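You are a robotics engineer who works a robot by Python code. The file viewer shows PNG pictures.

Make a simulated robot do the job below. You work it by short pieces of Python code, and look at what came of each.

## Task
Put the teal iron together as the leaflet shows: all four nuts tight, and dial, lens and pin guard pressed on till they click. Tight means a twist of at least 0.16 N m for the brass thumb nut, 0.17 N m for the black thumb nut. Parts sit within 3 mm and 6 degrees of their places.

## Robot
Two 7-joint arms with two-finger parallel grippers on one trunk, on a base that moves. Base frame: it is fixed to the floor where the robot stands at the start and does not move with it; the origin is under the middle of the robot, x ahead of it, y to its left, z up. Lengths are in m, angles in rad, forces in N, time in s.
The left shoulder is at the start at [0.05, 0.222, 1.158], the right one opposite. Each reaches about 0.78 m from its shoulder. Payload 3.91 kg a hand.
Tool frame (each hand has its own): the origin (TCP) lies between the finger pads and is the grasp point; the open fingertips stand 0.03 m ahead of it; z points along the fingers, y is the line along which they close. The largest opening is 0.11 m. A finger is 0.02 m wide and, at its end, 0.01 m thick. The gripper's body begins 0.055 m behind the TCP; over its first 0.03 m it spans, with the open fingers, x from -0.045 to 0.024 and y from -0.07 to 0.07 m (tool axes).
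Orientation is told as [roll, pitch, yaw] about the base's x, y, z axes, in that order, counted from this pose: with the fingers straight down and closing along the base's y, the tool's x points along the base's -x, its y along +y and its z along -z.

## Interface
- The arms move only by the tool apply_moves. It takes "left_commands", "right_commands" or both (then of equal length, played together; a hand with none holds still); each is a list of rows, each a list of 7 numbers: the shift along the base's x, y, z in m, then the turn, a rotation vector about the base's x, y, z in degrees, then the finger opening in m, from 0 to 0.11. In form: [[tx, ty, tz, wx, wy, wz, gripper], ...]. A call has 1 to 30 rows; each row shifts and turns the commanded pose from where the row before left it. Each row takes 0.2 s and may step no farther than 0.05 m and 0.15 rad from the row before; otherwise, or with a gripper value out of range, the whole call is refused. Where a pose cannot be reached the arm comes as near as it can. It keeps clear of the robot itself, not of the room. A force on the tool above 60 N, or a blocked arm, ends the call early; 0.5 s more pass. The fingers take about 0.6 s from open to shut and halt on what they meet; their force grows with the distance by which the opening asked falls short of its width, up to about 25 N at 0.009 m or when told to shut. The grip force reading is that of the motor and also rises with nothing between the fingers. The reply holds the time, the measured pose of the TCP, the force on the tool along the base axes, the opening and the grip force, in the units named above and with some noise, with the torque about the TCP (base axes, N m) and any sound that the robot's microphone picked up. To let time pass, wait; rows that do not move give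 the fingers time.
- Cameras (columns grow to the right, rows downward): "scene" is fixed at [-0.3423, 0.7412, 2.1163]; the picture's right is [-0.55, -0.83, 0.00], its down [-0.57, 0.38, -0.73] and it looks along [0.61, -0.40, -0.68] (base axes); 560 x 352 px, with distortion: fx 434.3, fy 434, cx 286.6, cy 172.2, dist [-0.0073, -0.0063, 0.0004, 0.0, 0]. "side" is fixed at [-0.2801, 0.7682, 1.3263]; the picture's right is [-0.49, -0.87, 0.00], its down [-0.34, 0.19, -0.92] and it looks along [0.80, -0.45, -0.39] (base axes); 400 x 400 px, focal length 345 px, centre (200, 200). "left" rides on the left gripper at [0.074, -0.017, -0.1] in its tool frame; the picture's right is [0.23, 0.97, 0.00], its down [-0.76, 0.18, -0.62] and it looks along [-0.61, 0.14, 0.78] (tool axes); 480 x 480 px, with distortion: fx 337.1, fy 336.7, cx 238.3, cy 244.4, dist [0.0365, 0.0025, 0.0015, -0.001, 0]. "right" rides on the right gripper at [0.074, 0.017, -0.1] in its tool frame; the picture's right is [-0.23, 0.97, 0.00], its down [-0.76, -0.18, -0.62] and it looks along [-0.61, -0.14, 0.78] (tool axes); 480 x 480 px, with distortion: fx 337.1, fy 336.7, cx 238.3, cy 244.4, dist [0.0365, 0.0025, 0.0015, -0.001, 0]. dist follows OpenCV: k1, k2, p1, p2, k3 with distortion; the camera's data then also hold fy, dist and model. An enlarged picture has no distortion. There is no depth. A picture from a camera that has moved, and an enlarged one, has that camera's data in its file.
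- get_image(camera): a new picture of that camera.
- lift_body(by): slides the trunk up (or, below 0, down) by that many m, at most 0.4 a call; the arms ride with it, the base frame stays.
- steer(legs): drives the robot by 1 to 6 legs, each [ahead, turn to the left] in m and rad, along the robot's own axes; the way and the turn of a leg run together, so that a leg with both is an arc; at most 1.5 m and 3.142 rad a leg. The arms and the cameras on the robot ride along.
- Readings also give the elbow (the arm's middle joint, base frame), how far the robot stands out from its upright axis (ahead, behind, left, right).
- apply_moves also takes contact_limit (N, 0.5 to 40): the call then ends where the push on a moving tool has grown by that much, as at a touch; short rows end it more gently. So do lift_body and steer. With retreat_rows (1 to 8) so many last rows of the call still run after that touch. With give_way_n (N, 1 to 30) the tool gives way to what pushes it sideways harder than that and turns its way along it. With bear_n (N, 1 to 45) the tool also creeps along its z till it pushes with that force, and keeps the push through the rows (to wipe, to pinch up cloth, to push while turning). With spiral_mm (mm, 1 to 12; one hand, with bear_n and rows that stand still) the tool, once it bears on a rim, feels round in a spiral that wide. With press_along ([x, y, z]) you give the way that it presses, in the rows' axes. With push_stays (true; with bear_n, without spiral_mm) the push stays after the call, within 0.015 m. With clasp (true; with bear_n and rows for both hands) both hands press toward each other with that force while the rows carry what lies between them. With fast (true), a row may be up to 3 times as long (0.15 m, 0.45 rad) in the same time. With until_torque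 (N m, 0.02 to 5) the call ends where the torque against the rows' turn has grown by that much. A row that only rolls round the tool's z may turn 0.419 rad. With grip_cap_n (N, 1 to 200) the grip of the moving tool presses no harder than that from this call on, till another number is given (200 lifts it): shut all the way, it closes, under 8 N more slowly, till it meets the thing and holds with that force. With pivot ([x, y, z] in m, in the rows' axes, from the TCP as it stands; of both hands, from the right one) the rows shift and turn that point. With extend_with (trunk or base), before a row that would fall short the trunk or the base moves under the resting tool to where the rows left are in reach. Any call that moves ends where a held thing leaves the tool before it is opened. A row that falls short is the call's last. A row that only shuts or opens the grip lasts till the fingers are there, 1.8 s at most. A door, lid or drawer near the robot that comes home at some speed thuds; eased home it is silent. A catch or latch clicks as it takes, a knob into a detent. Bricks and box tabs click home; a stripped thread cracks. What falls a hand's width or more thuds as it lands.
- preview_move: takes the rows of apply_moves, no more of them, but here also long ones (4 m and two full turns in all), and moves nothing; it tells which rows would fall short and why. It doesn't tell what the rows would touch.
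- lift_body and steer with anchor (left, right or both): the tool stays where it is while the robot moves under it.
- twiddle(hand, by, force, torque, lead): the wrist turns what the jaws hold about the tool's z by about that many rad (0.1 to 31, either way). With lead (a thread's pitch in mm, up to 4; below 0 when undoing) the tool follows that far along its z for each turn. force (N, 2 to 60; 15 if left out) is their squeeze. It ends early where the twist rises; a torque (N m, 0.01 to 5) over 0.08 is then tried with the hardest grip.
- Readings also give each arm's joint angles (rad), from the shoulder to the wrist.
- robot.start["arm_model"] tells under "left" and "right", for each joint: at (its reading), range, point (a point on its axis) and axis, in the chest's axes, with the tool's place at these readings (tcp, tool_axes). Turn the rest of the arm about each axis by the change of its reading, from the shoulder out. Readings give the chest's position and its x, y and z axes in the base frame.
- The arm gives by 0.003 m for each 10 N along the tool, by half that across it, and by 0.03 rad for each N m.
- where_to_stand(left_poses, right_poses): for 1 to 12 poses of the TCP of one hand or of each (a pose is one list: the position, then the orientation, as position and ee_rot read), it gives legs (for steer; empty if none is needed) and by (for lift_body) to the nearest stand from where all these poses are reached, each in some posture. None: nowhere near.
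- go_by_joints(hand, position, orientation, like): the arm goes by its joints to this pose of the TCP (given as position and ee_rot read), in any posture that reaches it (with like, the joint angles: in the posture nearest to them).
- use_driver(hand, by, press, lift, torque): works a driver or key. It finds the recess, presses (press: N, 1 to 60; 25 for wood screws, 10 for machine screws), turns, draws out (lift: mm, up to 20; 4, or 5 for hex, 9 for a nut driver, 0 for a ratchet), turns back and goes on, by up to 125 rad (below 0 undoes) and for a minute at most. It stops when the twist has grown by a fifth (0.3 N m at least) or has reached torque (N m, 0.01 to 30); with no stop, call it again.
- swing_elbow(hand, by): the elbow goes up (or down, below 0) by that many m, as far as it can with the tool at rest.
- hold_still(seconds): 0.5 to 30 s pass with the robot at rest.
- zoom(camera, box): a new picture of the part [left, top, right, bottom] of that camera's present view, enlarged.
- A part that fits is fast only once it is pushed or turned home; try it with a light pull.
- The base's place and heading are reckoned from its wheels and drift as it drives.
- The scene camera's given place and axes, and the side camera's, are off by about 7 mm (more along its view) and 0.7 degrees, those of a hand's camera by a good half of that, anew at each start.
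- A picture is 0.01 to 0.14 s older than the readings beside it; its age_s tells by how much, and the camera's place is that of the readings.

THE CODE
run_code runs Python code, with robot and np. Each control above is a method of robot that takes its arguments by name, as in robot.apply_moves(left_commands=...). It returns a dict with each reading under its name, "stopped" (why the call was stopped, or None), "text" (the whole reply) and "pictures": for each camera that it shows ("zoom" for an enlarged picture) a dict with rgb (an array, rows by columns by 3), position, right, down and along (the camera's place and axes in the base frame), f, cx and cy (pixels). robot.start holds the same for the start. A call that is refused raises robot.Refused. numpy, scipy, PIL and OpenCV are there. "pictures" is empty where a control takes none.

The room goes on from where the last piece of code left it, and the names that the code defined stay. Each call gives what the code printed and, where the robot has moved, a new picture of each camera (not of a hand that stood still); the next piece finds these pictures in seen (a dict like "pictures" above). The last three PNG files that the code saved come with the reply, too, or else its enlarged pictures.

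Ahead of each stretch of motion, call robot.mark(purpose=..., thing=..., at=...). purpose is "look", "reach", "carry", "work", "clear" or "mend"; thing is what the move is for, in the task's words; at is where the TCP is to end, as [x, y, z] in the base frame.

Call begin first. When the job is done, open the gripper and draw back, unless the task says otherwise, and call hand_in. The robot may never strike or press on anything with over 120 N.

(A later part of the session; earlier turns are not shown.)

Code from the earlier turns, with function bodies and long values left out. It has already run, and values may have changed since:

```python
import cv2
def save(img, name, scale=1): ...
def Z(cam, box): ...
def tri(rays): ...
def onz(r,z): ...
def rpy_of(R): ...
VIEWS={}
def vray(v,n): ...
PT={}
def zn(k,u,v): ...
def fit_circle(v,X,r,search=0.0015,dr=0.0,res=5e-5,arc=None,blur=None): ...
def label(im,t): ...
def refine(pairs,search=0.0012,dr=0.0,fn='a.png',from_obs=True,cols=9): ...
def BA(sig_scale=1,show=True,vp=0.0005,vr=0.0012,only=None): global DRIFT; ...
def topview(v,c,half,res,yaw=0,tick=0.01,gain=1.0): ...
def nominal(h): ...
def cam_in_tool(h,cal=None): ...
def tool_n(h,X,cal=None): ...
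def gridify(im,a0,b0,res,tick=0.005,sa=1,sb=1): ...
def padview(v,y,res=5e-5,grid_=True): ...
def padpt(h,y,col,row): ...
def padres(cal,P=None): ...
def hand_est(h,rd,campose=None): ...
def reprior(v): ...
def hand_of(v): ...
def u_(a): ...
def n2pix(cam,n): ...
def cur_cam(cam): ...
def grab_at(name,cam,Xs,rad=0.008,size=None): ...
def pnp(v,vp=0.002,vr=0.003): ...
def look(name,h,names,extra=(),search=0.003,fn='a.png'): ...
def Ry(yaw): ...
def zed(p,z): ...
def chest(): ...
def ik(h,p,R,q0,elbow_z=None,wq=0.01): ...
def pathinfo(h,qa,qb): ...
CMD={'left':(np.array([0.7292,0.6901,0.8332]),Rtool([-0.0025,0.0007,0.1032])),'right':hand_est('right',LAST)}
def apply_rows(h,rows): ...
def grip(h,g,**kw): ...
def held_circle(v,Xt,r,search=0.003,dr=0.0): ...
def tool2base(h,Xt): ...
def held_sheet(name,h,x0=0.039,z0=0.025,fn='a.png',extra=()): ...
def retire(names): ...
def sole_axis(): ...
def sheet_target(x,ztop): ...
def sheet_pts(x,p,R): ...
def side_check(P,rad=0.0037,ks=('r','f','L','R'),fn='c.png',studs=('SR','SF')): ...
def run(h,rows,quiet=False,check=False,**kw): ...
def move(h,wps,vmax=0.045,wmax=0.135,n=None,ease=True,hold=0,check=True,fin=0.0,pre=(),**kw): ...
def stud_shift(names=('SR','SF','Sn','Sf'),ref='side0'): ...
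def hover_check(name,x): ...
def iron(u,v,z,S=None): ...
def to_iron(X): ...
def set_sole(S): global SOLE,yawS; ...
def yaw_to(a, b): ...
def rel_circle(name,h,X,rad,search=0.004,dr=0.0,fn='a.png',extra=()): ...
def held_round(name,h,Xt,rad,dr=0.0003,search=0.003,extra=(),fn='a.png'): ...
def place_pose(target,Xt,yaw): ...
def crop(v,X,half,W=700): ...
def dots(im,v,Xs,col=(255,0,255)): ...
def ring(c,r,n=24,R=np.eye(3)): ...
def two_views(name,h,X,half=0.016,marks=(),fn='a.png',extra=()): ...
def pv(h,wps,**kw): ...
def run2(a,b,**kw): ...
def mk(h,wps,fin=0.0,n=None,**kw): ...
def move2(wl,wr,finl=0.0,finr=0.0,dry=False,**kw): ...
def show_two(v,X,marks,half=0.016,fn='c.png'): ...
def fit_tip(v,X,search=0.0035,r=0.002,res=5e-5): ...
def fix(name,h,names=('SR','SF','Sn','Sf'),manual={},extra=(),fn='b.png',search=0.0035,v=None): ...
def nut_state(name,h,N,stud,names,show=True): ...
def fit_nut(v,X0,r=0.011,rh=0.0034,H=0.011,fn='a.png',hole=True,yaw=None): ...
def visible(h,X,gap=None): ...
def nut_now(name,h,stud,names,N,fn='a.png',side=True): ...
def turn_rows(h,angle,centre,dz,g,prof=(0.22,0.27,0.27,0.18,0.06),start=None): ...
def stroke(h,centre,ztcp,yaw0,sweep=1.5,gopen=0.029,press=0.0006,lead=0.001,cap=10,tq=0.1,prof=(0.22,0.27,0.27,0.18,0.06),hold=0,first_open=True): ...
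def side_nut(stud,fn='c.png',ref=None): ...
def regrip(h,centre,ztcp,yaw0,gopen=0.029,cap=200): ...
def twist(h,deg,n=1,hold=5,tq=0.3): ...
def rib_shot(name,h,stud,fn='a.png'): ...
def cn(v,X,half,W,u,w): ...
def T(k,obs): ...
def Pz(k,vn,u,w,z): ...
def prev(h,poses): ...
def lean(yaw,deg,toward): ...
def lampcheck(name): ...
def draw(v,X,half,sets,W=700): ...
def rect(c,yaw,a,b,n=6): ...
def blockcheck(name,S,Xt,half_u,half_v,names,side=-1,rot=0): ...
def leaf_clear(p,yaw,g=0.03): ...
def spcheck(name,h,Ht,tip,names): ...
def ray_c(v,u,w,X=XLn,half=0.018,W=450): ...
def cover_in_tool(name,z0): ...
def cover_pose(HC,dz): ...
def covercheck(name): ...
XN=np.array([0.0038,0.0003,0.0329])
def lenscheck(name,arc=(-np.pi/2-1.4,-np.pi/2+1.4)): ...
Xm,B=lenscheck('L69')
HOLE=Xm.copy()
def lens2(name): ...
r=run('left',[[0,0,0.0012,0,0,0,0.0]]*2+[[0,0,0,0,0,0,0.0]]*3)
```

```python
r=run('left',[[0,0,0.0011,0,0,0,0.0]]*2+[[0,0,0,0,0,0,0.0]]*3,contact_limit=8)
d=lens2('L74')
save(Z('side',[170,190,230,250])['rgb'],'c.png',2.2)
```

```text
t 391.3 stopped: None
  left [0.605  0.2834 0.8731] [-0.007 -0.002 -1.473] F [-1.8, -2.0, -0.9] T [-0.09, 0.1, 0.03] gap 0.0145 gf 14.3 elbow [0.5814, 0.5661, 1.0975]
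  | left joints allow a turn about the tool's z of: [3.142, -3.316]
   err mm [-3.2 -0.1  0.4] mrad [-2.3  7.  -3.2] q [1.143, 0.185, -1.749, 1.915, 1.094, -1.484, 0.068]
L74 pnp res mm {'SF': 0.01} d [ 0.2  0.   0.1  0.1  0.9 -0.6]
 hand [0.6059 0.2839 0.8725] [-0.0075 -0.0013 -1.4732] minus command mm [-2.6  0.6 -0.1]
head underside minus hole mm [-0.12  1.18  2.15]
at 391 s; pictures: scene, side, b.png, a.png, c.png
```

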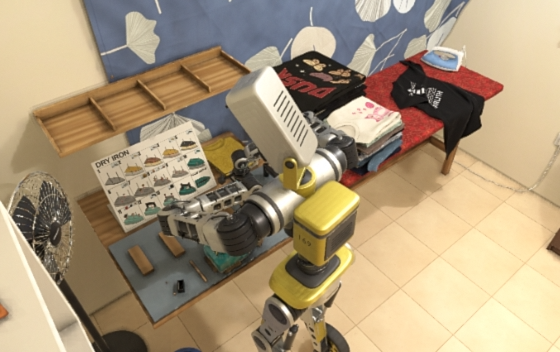

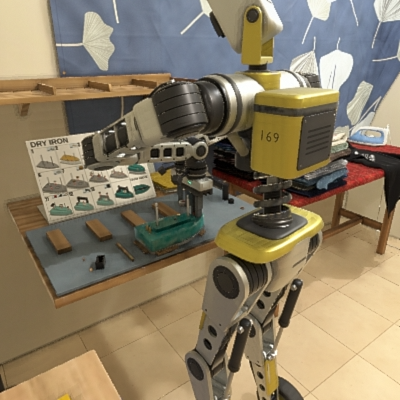

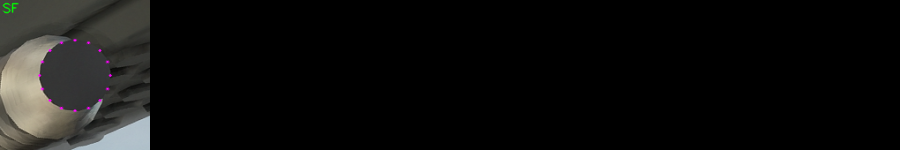

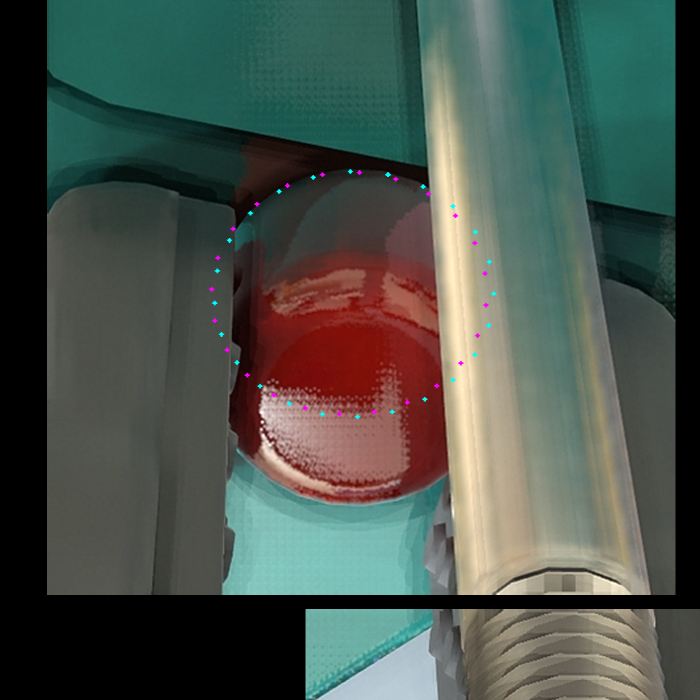

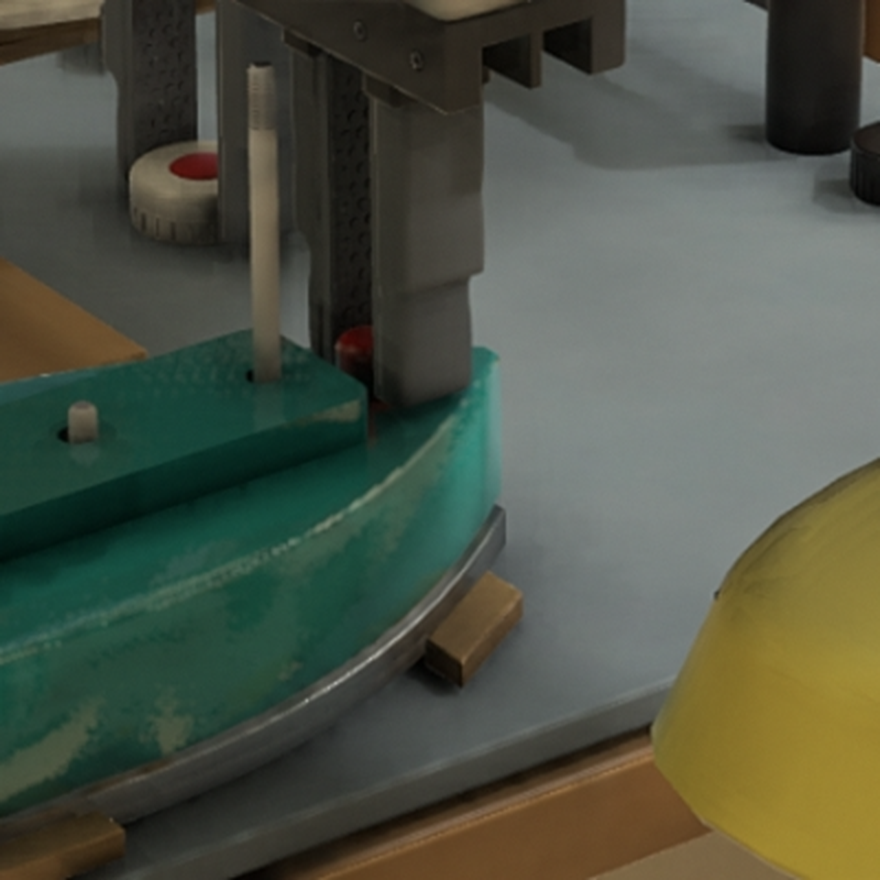

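```python
robot.mark(purpose='clear',thing='lens',at=CMD['left'][0].tolist())
r=run('left',[[0,-0.0004,-0.0018,0,0,0,0.0],[0,0,0,0,0,0,0.028]])
v=grab_at('L75','left',[HOLE+[0,0,0.006]],rad=0.016)
a=draw(v,HOLE+[0,0,0.006],0.02,[ring(HOLE,0.0081,24),ring(HOLE+[0,0,0.0113],0.006,24)],W=500)
XG=np.array([0.565,0.62,0.805])
ims=[cv2.resize(crop(VIEWS[n],XG,0.04,W=700).astype(np.uint8),(700,700)) for n in ('L62','side3')]
save(np.hstack(ims),'a.png'); save(a,'b.png')
```

```text
t 392.1 stopped: None
  left [0.6053 0.2825 0.8712] [-0.004  0.004 -1.473] F [0.4, 0.0, 0.7] T [0.01, -0.03, 0.0] gap 0.0276 gf 0.1 elbow [0.5835, 0.5715, 1.0943]
  | left joints allow a turn about the tool's z of: [3.142, -3.491]
   err mm [-2.8 -0.4  0.4] mrad [ 2.9  5.4 -2.1] q [1.141, 0.18, -1.752, 1.908, 1.091, -1.485, 0.07]
at 392 s; pictures: scene, left, side, a.png, b.png
```

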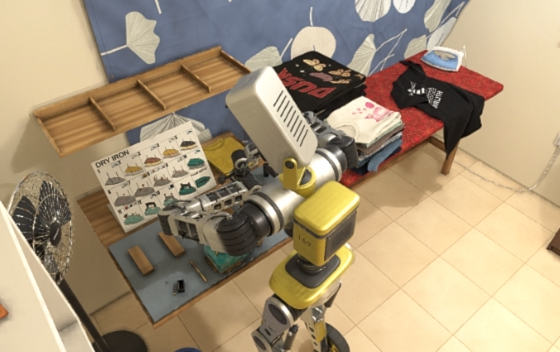

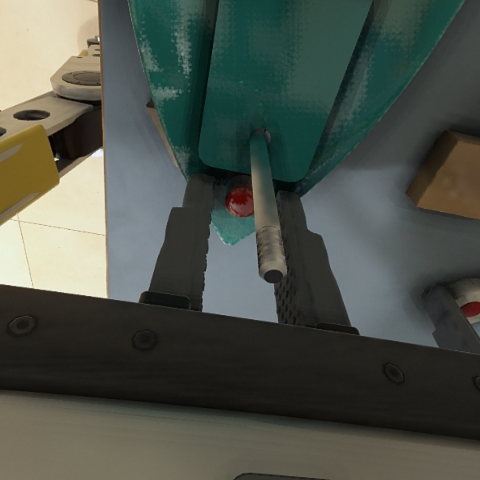

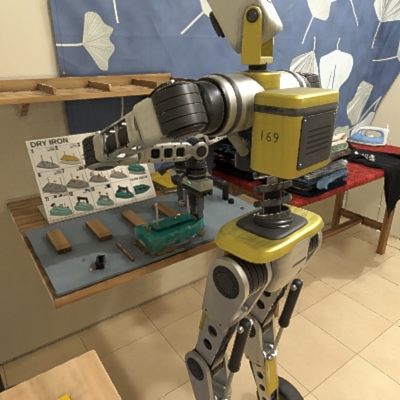

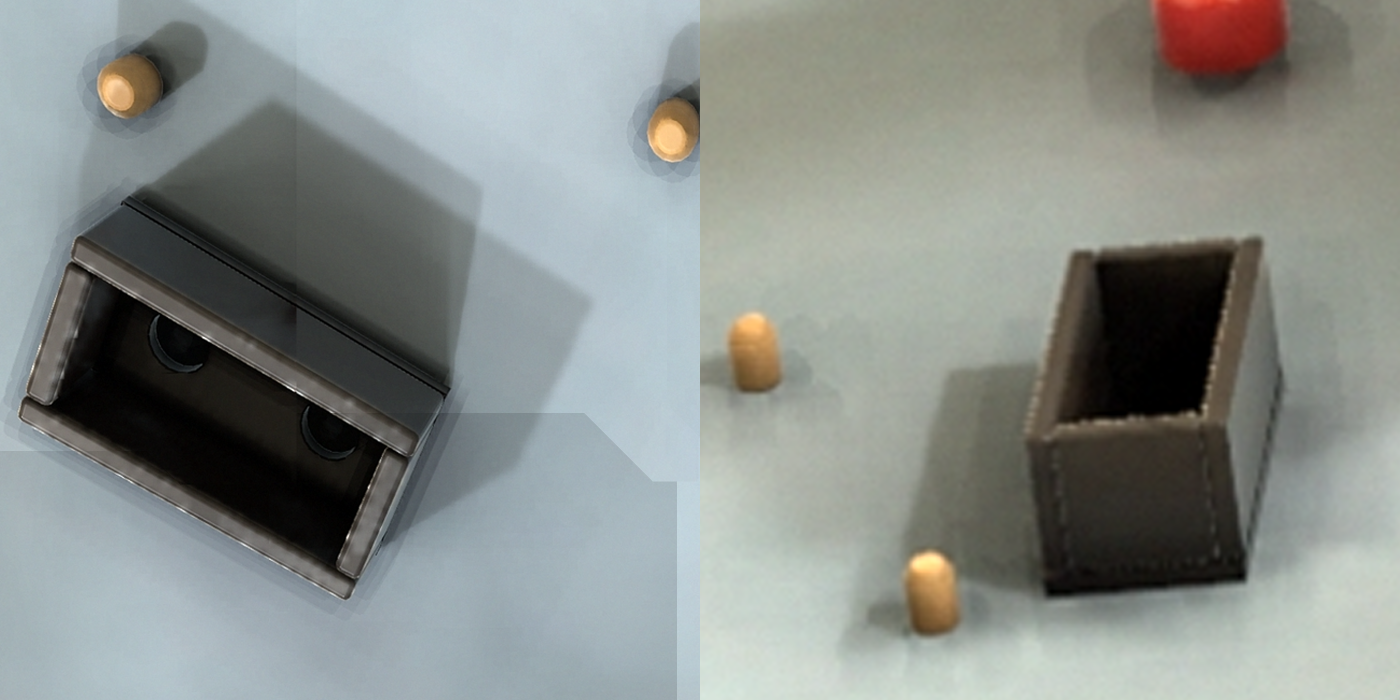

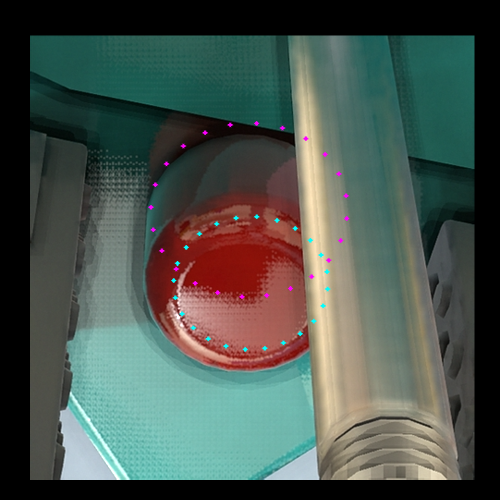

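```python
vA=VIEWS['L62']; vB=VIEWS['side3']
def two(a,b): return tri([vray(vA,cn(vA,XG,0.04,700,*a)),vray(vB,cn(vB,XG,0.04,700,b[0]-700,b[1]))])
cs=[two((77,235),(1025,438)),two((18,416),(1228,424)),two((349,601),(1264,238)),two((421,435),(1073,251))]
for c_ in cs: print(c_)
zt=np.mean([c_[0][2] for c_ in cs]); print('top z',zt)
G=np.array([onz(vray(vA,cn(vA,XG,0.04,700,*a)),zt) for a in ((77,235),(18,416),(349,601),(421,435))])
for i in range(4):
    d=G[(i+1)%4]-G[i]; print('side',round(np.linalg.norm(d)*1000,1),'ang',round(np.arctan2(d[1],d[0]),3))
print('centre',G.mean(0))
print('peg1',two((118,95),(930,555)),'peg2',two((670,138),(752,315)))
print('holes',[onz(vray(vA,cn(vA,XG,0.04,700,*a)),0.794) for a in ((181,341),(332,427))])
```

```text
(array([0.5372, 0.6286, 0.8119]), [np.float64(0.00022560040847293187), np.float64(0.0002256004084728111)])
(array([0.5293, 0.6083, 0.8115]), [np.float64(9.735652544946354e-05), np.float64(9.735652544950225e-05)])
(array([0.5665, 0.5939, 0.8112]), [np.float64(0.00039423223864283125), np.float64(0.0003942322386430418)])
(array([0.5744, 0.6141, 0.8113]), [np.float64(0.0001445352092583733), np.float64(0.00014453520925826645)])
top z 0.8114626364255457
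side 21.5 ang -1.94
side 40.0 ang -0.373
side 21.9 ang 1.203
side 39.9 ang 2.777
centre [0.5518 0.611  0.8115]
peg1 (array([0.5387, 0.6403, 0.7995]), [np.float64(8.96503088765871e-05), np.float64(8.96503088764644e-05)]) peg2 (array([0.5985, 0.6466, 0.7995]), [np.float64(8.560017209133406e-05), np.float64(8.560017209140277e-05)])
holes [array([0.5432, 0.6146, 0.794 ]), array([0.5609, 0.6079, 0.794 ])]
at 392 s; pictures: none, as the robot has not moved
```

```python
Xr,vr=rel_circle('R74','right',PT['dial'],0.00875,fn='b.png'); HD=(Xr-hand_of(vr)[0])@hand_of(vr)[1]; BD=HD+[0,0,0.0144]
GUARD=np.array([0.5518,0.611]); yG=-1.94
pgL,RgL=place_pose([*GUARD,0.791],[0,0,0.039],yG); pgL=pgL+[0.0015,0.0005,0]
pl=CMD['left'][0]; pr=CMD['right'][0]
rl_=mk('left',[(pl+[0.002,-0.001,0.028],None,0.028),(np.array([0.645,0.305,0.912]),None,0.03),(np.array([0.642,0.46,0.912]),Ry(-1.55),0.04),(np.array([0.575,0.59,0.885]),RgL,0.054),(zed(pgL,0.862),RgL,0.054),(pgL,RgL,0.054)],fin=0.016)
pt,Rt=place_pose(PT['shaft']+[0,0,0.008],BD,-1.46); pt=pt-[0.0005,0.0005,0]
rr_=mk('right',[(pr+[-0.004,0.002,0.05],None,0.0),(np.array([0.76,0.28,0.912]),None,0.0),(np.array([0.66,0.362,0.915]),None,0.0),(pt,Rt,0.0)],fin=0.012)
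print(len(rl_),len(rr_))
n=max(len(rl_),len(rr_)+7); rl_=rl_+[[0,0,0,0,0,0,0.054]]*(n-len(rl_)); rr_=[[0,0,0,0,0,0,0.0]]*(n-len(rr_))+rr_
t=robot.preview_move(left_commands=rl_,right_commands=rr_)['text']; print(t)
a_,b_=pl.copy(),pr.copy()
for a,b in zip(rl_,rr_): a_=a_+a[:3]; b_=b_+b[:3]; print(np.round(a_,3),np.round(b_,3),round(np.linalg.norm((a_-b_)[:2]),3))
```

```text
diam 17.5 seen at [0.804  0.228  0.8054] in tool [ 0.001 -0.     0.02 ]
14 12
every row is in reach
[0.609 0.282 0.893] [0.804 0.229 0.825] 0.202
[0.641 0.298 0.911] [0.804 0.229 0.825] 0.178
[0.645 0.34  0.912] [0.804 0.229 0.825] 0.194
[0.644 0.384 0.912] [0.804 0.229 0.825] 0.223
[0.643 0.427 0.912] [0.804 0.229 0.825] 0.256
[0.641 0.471 0.912] [0.804 0.229 0.825] 0.292
[0.627 0.512 0.908] [0.804 0.229 0.825] 0.334
[0.605 0.549 0.9  ] [0.804 0.229 0.845] 0.376
[0.581 0.583 0.888] [0.797 0.234 0.884] 0.41
[0.555 0.61  0.867] [0.776 0.261 0.906] 0.413
[0.553 0.611 0.846] [0.75  0.291 0.913] 0.376
[0.553 0.611 0.837] [0.724 0.321 0.914] 0.336
[0.553 0.611 0.832] [0.694 0.349 0.915] 0.298
[0.553 0.611 0.83 ] [0.657 0.362 0.915] 0.27
[0.553 0.611 0.83 ] [0.616 0.362 0.913] 0.258
[0.553 0.611 0.83 ] [0.596 0.361 0.911] 0.254
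[0.553 0.611 0.83 ] [0.596 0.361 0.905] 0.254
[0.553 0.611 0.83 ] [0.596 0.361 0.901] 0.254
[0.553 0.611 0.83 ] [0.596 0.361 0.899] 0.254
at 392 s; pictures: scene, side, b.png
```

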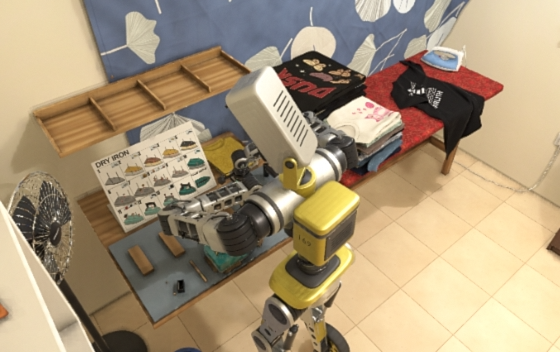

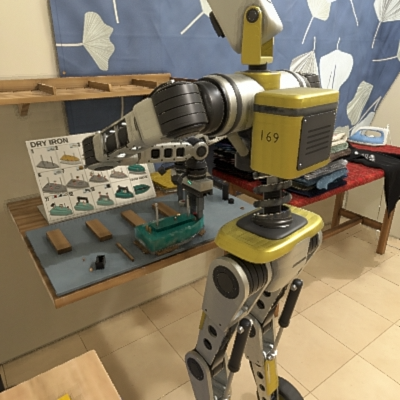

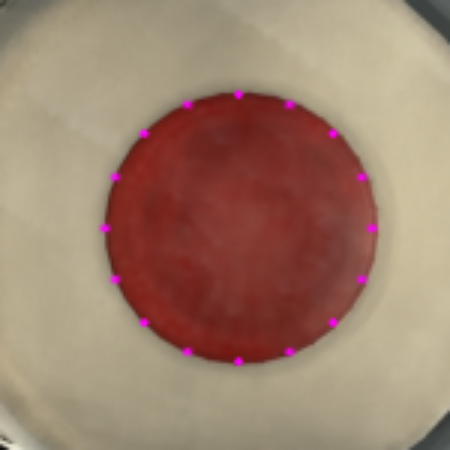

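```python
rl_=mk('left',[(pl+[0.003,-0.002,0.028],None,0.028),(np.array([0.646,0.288,0.912]),None,0.028),(np.array([0.656,0.35,0.914]),None,0.03),(np.array([0.648,0.46,0.912]),Ry(-1.55),0.04),(np.array([0.575,0.59,0.885]),RgL,0.054),(zed(pgL,0.862),RgL,0.054),(pgL,RgL,0.054)],fin=0.016)
rr_=rr_[7:]
n=max(len(rl_),len(rr_)+7); rl_=rl_+[[0,0,0,0,0,0,0.054]]*(n-len(rl_)); rr_=[[0,0,0,0,0,0,0.0]]*(n-len(rr_))+rr_
t=robot.preview_move(left_commands=rl_,right_commands=rr_)['text']; assert 'every row is in reach' in t,t
a_=pl.copy()
for a in rl_[:7]: a_=a_+a[:3]; print(np.round(a_,3))
robot.mark(purpose='carry',thing='dial',at=pt.tolist())
r=run2(rl_,rr_)
def dialcheck(name):
    v=fix(name,'right',names=('SR',),extra=[tool2base('right',HD)],fn='b.png')
    X,rr,vis,nn=held_circle(v,HD,0.00875,0.003,0.0); p,Rh=hand_of(v); B=p+Rh@(X+[0,0,0.0144])
    print('dial in tool',np.round(X*1000,2),'underside minus shaft tip mm',np.round((B-PT['shaft'])*1000,2)); return B
B=dialcheck('R75')
vs=grab_at('side5','side',[PT['shaft']+[0,0,0.005]],rad=0.03)
save(draw(vs,PT['shaft']+[0,0,0.005],0.035,[ring(PT['shaft'],0.002,10),ring(B,0.019,36)],W=800),'a.png')
vl=grab_at('L76','left',[np.array([*GUARD,0.805])+s*0.012*np.array([0.933,-0.361,0]) for s in(-1,1)],rad=0.02)
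p,Rh=hand_of(vl); print('guard in tool',(np.array([*GUARD,0.791])-p)@Rh)
save(topview(vl,np.array([*GUARD,0.8115]),0.03,7e-5,yaw=yG,tick=0.002,gain=2.0),'c.png')
```

```text
[0.61  0.281 0.891]
[0.641 0.286 0.911]
[0.654 0.322 0.914]
[0.656 0.363 0.914]
[0.654 0.404 0.913]
[0.65  0.445 0.912]
[0.642 0.485 0.91 ]
t 396.1 stopped: None
  left [0.5515 0.6101 0.8301] [ 0.001 -0.001 -1.947] F [-0.3, 1.0, -0.6] T [0.01, -0.01, 0.0] gap 0.0538 gf 0.0 elbow [0.3547, 0.7596, 1.1694]
  right [0.5963 0.3591 0.8985] [ 0.005  0.005 -1.458] F [0.5, -0.2, -0.2] T [0.01, -0.01, -0.01] gap 0.0372 gf 13.9 elbow [0.7161, 0.1029, 1.1354]
  | left joints allow a turn about the tool's z of: [1.745, -4.189]
  | right joints allow a turn about the tool's z of: [2.967, -3.491]
[1.147, 1.258, -1.862, 2.079, 1.068, -1.052, -1.216] [1.285, 0.093, -1.778, 1.869, -1.922, 1.436, 0.394]
R75 pnp res mm {'SR': 0.02} d [ 0.1 -0.2  0.   1.3  0.5 -0.2]
 hand [0.5964 0.3601 0.8988] [ 0.005   0.0059 -1.4579] minus command mm [ 0.3 -0.6 -0.6]
dial in tool [ 1.04  0.02 20.01] underside minus shaft tip mm [-0.03 -0.86  7.4 ]
guard in tool [0.0003 0.0004 0.0396]
at 396 s; pictures: scene, right, left, side, b.png, a.png, c.png
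```

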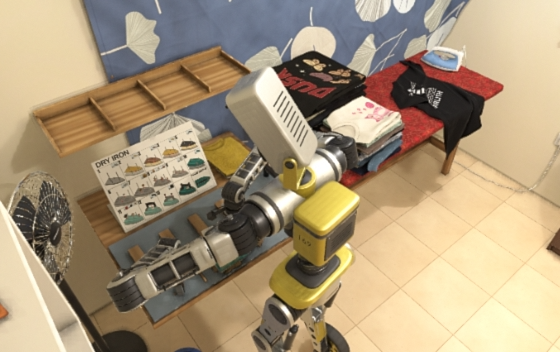

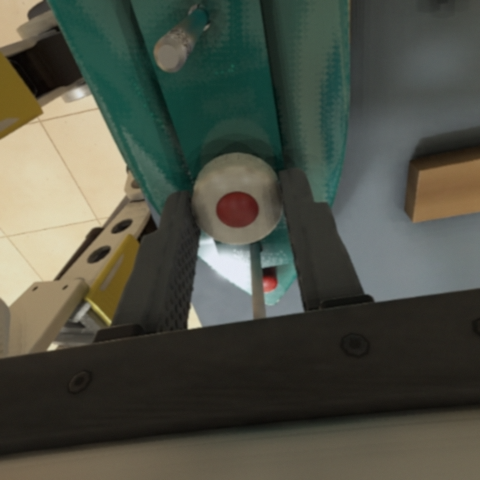

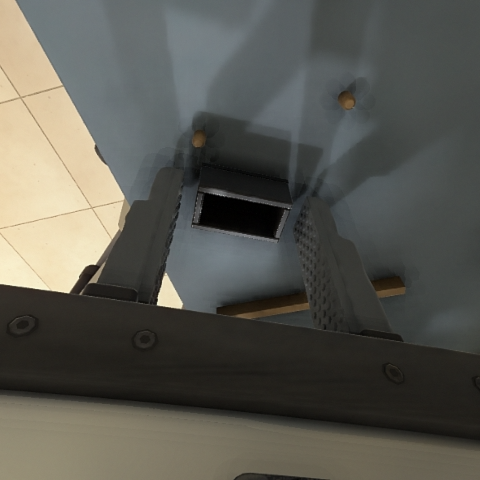

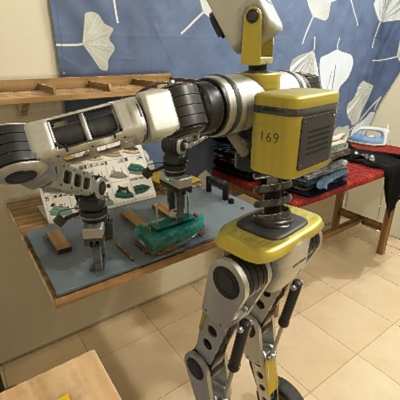

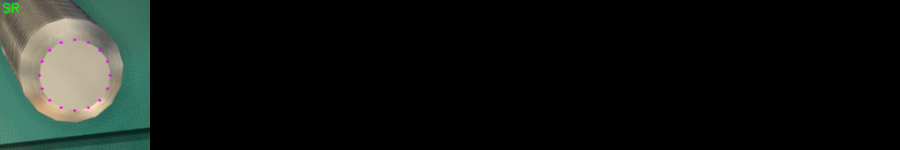

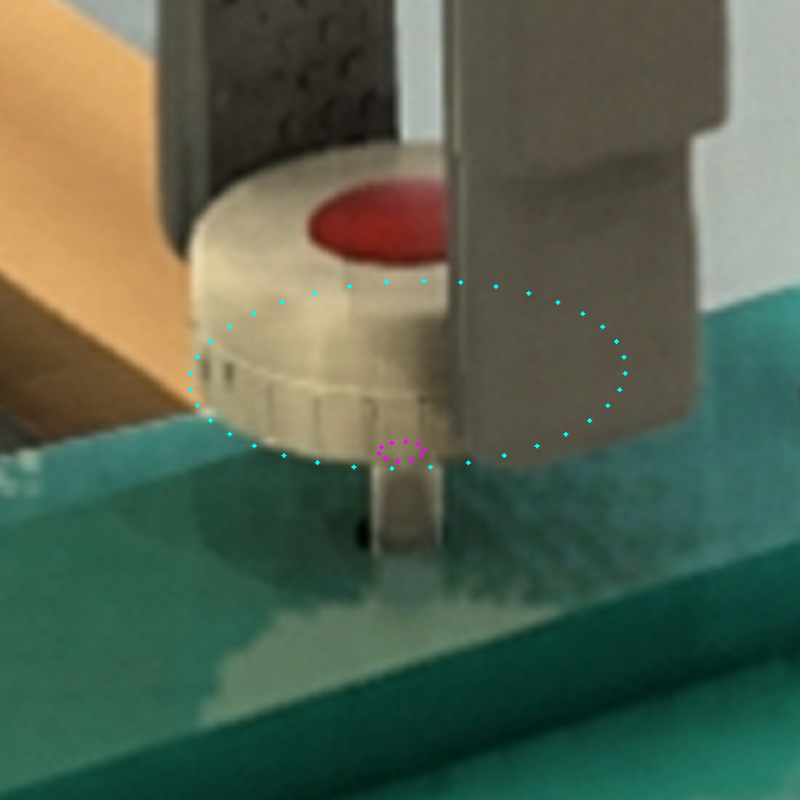

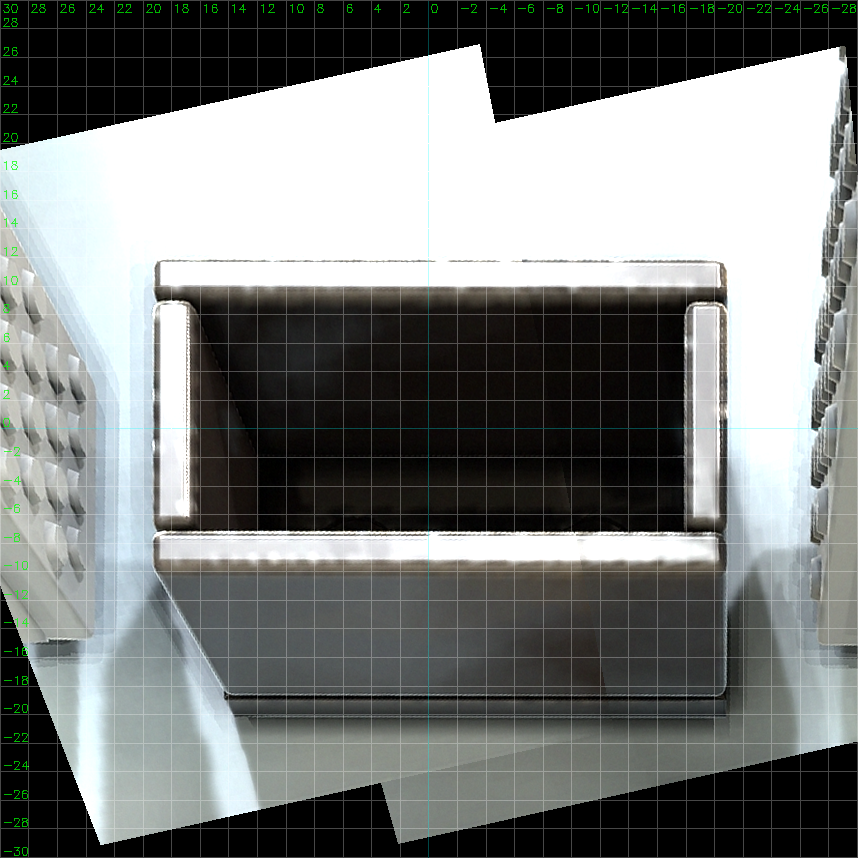

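```python
robot.mark(purpose='work',thing='dial',at=(CMD['right'][0]-[0,0,0.016]).tolist())
r=run('right',[[0,0.0003,-0.004,0,0,0,0.0],[0,0,-0.003,0,0,0,0.0]]+[[0,0,-0.002,0,0,0,0.0]]*5,contact_limit=5)
B=dialcheck('R76')
vs=grab_at('side5','side',[PT['shaft']+[0,0,0.005]],rad=0.03)
save(draw(vs,PT['shaft']+[0,0,0.005],0.035,[ring(PT['shaft'],0.002,10),ring(B,0.019,36),ring(zed(PT['shaft'],0.8485),0.019,36)],W=800),'a.png')
```

```text
t 398.0 stopped: None
  right [0.5969 0.361  0.8835] [ 0.005  0.008 -1.455] F [1.0, -0.2, 3.0] T [0.0, -0.01, -0.01] gap 0.0372 gf 14.3 elbow [0.7173, 0.1006, 1.126]
  | right joints allow a turn about the tool's z of: [3.142, -3.491]
   err mm [-0.5  0.   1.3] mrad [ 7.5 -4.2  3.8] q [1.26, 0.089, -1.803, 1.843, -1.95, 1.412, 0.384]
R76 pnp res mm {'SR': 0.02} d [ 0.1 -0.1  0.   1.6  0.4 -0.3]
 hand [0.597  0.3604 0.8838] [ 0.0056  0.0067 -1.4562] minus command mm [ 0.8 -0.6  1.4]
dial in tool [ 1.03  0.05 20.01] underside minus shaft tip mm [ 0.55 -0.49 -7.56]
at 398 s; pictures: scene, right, side, b.png, a.png
```

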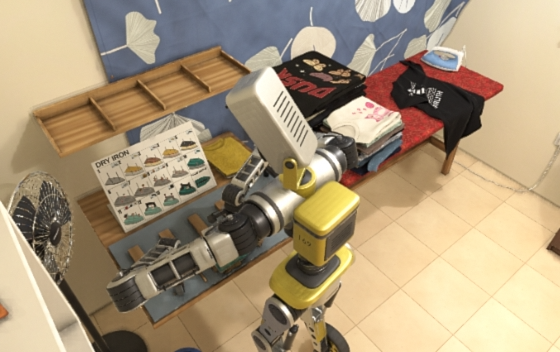

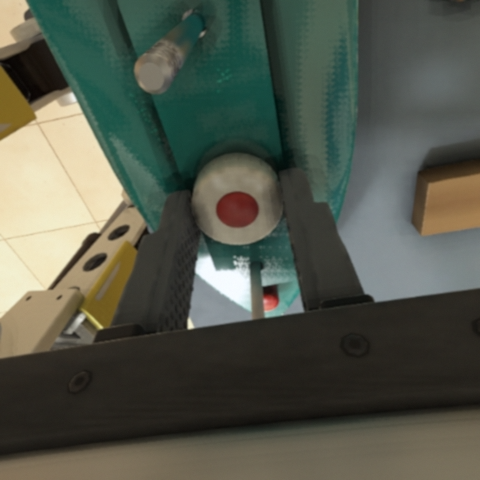

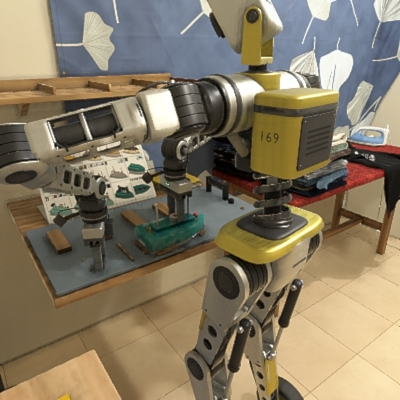

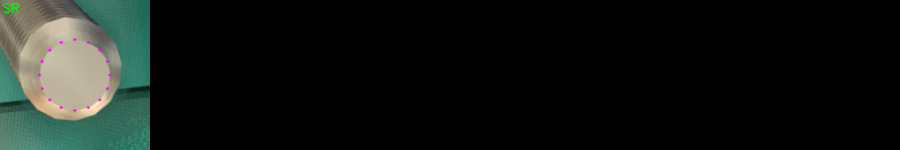

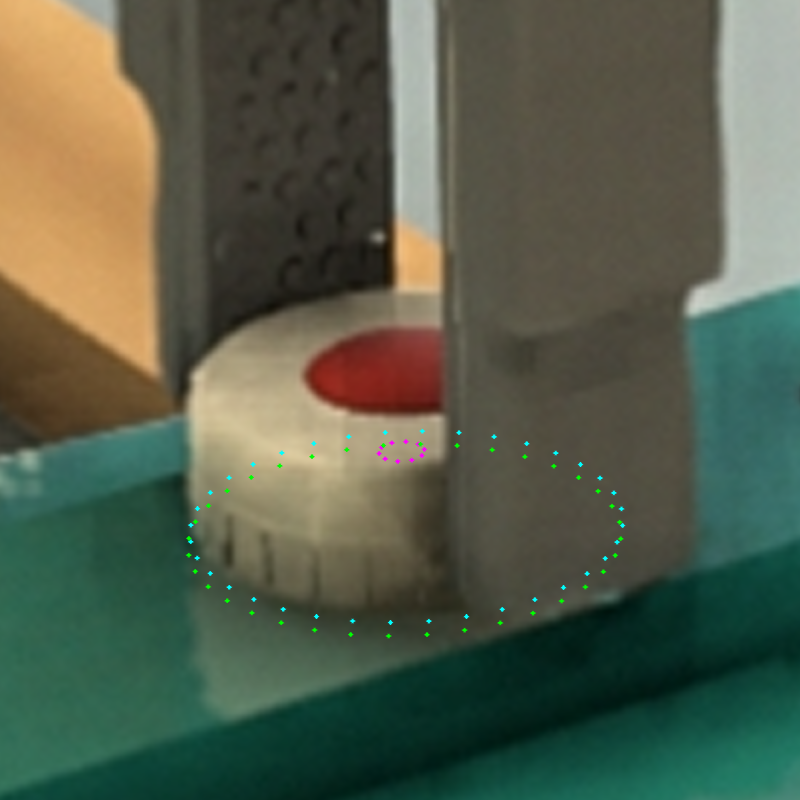

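```python
r=run('right',[[0,0,-0.001,0,0,0,0.0]]*4,contact_limit=14,grip_cap_n=200)
B=dialcheck('R77')
vs=grab_at('side5','side',[PT['shaft']+[0,0,0.005]],rad=0.03)
save(draw(vs,PT['shaft']+[0,0,0.005],0.035,[ring(PT['shaft'],0.002,10),ring(B,0.019,36),ring(zed(PT['shaft'],0.8485),0.019,36)],W=800),'a.png')
```

```text
t 399.0 stopped: None
  right [0.596  0.3598 0.8832] [ 0.008  0.007 -1.459] F [0.2, -2.8, 14.4] T [-0.09, 0.03, 0.03] gap 0.037 gf 24.3 elbow [0.7158, 0.1012, 1.127]
  | right joints allow a turn about the tool's z of: [3.142, -3.491]
  | heard: snap
   err mm [-0.9 -0.8  4.5] mrad [ 7.2 -5.9  1.9] q [1.257, 0.089, -1.805, 1.84, -1.953, 1.41, 0.382]
R77 pnp res mm {'SR': 0.02} d [ 0.1 -0.1  0.   1.9  0.7 -0.3]
 hand [0.5968 0.3604 0.8829] [ 0.0067  0.007  -1.4577] minus command mm [ 0.7 -0.6  4.5]
dial in tool [ 1.06  0.01 20.01] underside minus shaft tip mm [ 0.38 -0.47 -8.48]
at 399 s; pictures: scene, side, b.png, a.png
```

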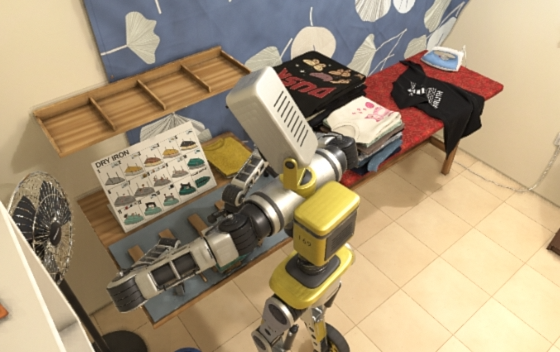

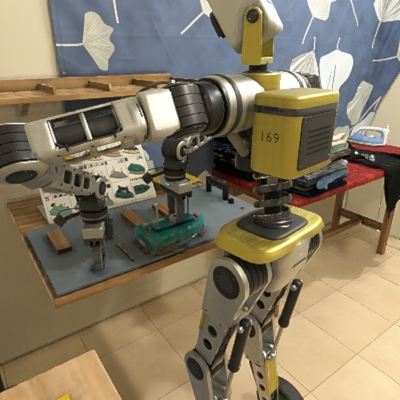

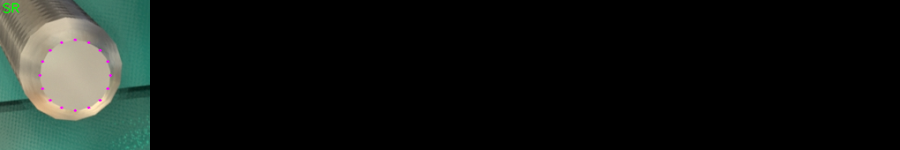

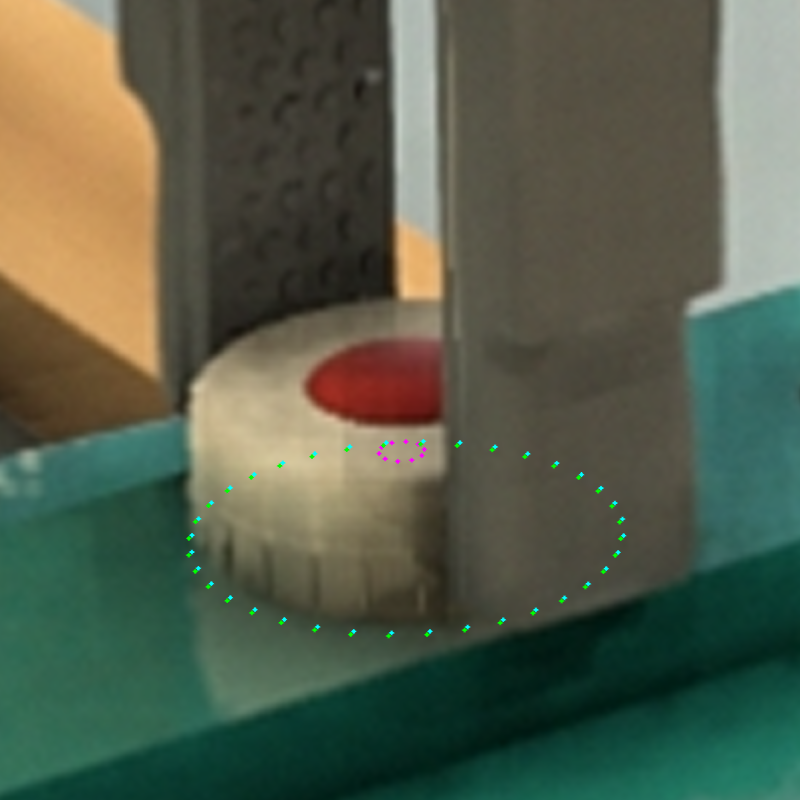

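```python
uH=PT['hfar']-PT['hn']; print(np.linalg.norm(uH)); uH[2]=0; uH/=np.linalg.norm(uH); yH=np.arctan2(uH[1],uH[0]); HM=(PT['hfar']+PT['hn'])/2; vH=np.array([-uH[1],uH[0],0]); print(yH,HM)
vs=grab_at('side6','side',[HM-[0,0,0.03],PT['hn']-[0,0,0.03],PT['hfar']-[0,0,0.03]],rad=0.04)
def box(zt,zb,w): return [zed(HM+uH*a+vH*s*w/2,z) for a in np.linspace(-0.04,0.04,9) for s in(-1,1) for z in (zt,zb)]
sets=[box(0.853,0.833,0.02),list(ring(PT['hn'],0.013,24))+list(ring(PT['hfar'],0.013,24)),list(ring(zed(PT['hn'],0.791),0.013,24))+list(ring(zed(PT['hfar'],0.791),0.013,24))]
save(np.hstack([cv2.resize(draw(vv,HM-[0,0,0.025],0.075,sets,W=700),(700,700)) for vv in (vs,VIEWS['R3'],VIEWS['R40'])]),'a.png')
```

```text
0.11005774632635204
0.10413028577126854 [0.8243 0.0677 0.8555]
at 399 s; pictures: none, as the robot has not moved
```

```python
ims=[cv2.resize(draw(vv,HM-[0,0,0.025],0.075,sets,W=600),(600,600)) for vv in (vs,VIEWS['R3'],VIEWS['R40'])]
print([i.shape for i in ims]); save(np.hstack(ims),'d.png')
import os; print(os.path.getsize('d.png'),os.path.getsize('a.png'))
```

```text
[(600, 600, 3), (600, 600, 3), (600, 600, 3)]
1025531 1340567
at 399 s; pictures: d.png
```

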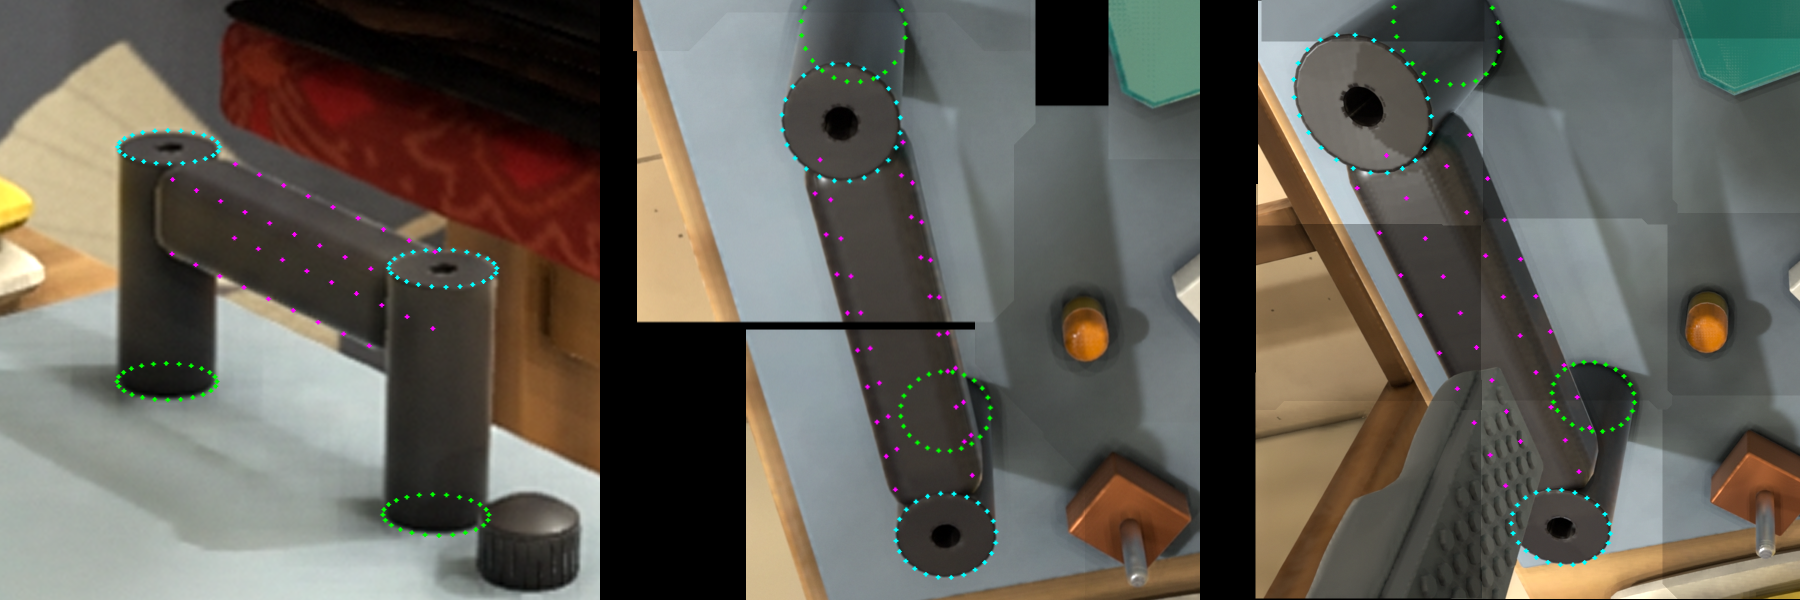

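```python
robot.mark(purpose='clear',thing='dial',at=(CMD['right'][0]+[0,0,0.004]).tolist())
r=run('right',[[0,0,0.004,0,0,0,0.0],[0,0,0.0005,0,0,0,0.052]])
pgR=zed(HM,0.8645)+[0,0.001,0]; RgR=Ry(yH); pr=CMD['right'][0]
rr_=mk('right',[(pr+[0.001,0,0.03],None,0.052),(np.array([0.665,0.335,0.92]),Ry(-1.25),0.05),(np.array([0.805,0.10,0.918]),Ry(yH-0.12),0.042),(zed(pgR,0.90),RgR,0.04),(pgR,RgR,0.04)],fin=0.016)
rl_=[[0,0,0,0,0,0,0.0]]*len(rr_)
t=robot.preview_move(left_commands=rl_,right_commands=rr_)['text']; assert 'every row is in reach' in t,t
robot.mark(purpose='reach',thing='handle',at=pgR.tolist())
r=run2(rl_,rr_,grip_cap_n=20)
v=look('R78','right',['hn','hfar'],extra=[HM],fn='b.png'); p,Rh=hand_of(v); print({n:np.round((PT[n]-p)@Rh*1000,1) for n in ('hn','hfar')})
vl=grab_at('L77','left',[np.array([*GUARD,0.805])+s*0.012*np.array([0.933,-0.361,0]) for s in(-1,1)],rad=0.02)
p,Rh=hand_of(vl); print('left',p,rpy_of(Rh),'guard guess in tool',(np.array([*GUARD,0.791])-p)@Rh)
a=topview(vl,np.array([*GUARD,0.8115]),0.025,5e-5,yaw=yG,tick=0.001,gain=1.5)[200:760]
b=topview(vl,np.array([*GUARD,0.791]),0.025,5e-5,yaw=yG,tick=0.001,gain=1.5)[560:800]
save(np.vstack([a,b]),'a.png',1.2)
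save(Z('side',[130,195,210,275])['rgb'],'c.png',2.2)
```

```text
t 399.9 stopped: None
  right [0.5959 0.3593 0.8824] [ 0.007  0.006 -1.458] F [-0.2, -0.3, 0.2] T [-0.02, -0.01, -0.01] gap 0.0522 gf 0.0 elbow [0.7158, 0.1012, 1.127]
  | right joints allow a turn about the tool's z of: [3.142, -3.491]
   err mm [-0.9 -0.9 -0.7] mrad [ 6.6 -6.   2.2] q [1.257, 0.089, -1.806, 1.841, -1.955, 1.41, 0.384]
t 403.9 stopped: None
  left [0.5514 0.6101 0.8296] [-0.006 -0.001 -1.946] F [-0.5, 0.1, -0.1] T [0.01, -0.01, 0.02] gap 0.0395 gf 20.1 elbow [0.3583, 0.7638, 1.168]
  right [0.8233 0.0684 0.8646] [0.005 0.009 0.1  ] F [0.5, -0.3, 0.4] T [-0.02, 0.01, -0.01] gap 0.0401 gf 0.0 elbow [0.6719, -0.1422, 1.1833]
  | left joints allow a turn about the tool's z of: [1.745, -4.189]
  | right joints allow a turn about the tool's z of: [5.236, -0.698]
[1.148, 1.257, -1.861, 2.079, 1.07, -1.059, -1.216] [1.401, 0.955, -1.899, 1.674, -1.719, 1.121, -2.229]
R78 pnp res mm {'hn': 0.0} d [-0.1  0.1 -0.  -0.4 -0.4 -0. ]
 hand [0.823  0.0677 0.8646] [0.0044 0.0088 0.1009] read [0.8233, 0.0684, 0.8646] [0.005, 0.009, 0.1]
{'hn': array([53.6, -0.4,  9.6]), 'hfar': array([-56.4,   0. ,   8.7])}
left [0.5521 0.6106 0.83  ] [-0.0052 -0.0008 -1.9457] guard guess in tool [ 0.0002 -0.0002  0.039 ]
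at 404 s; pictures: scene, right, left, side, b.png, a.png, c.png
```

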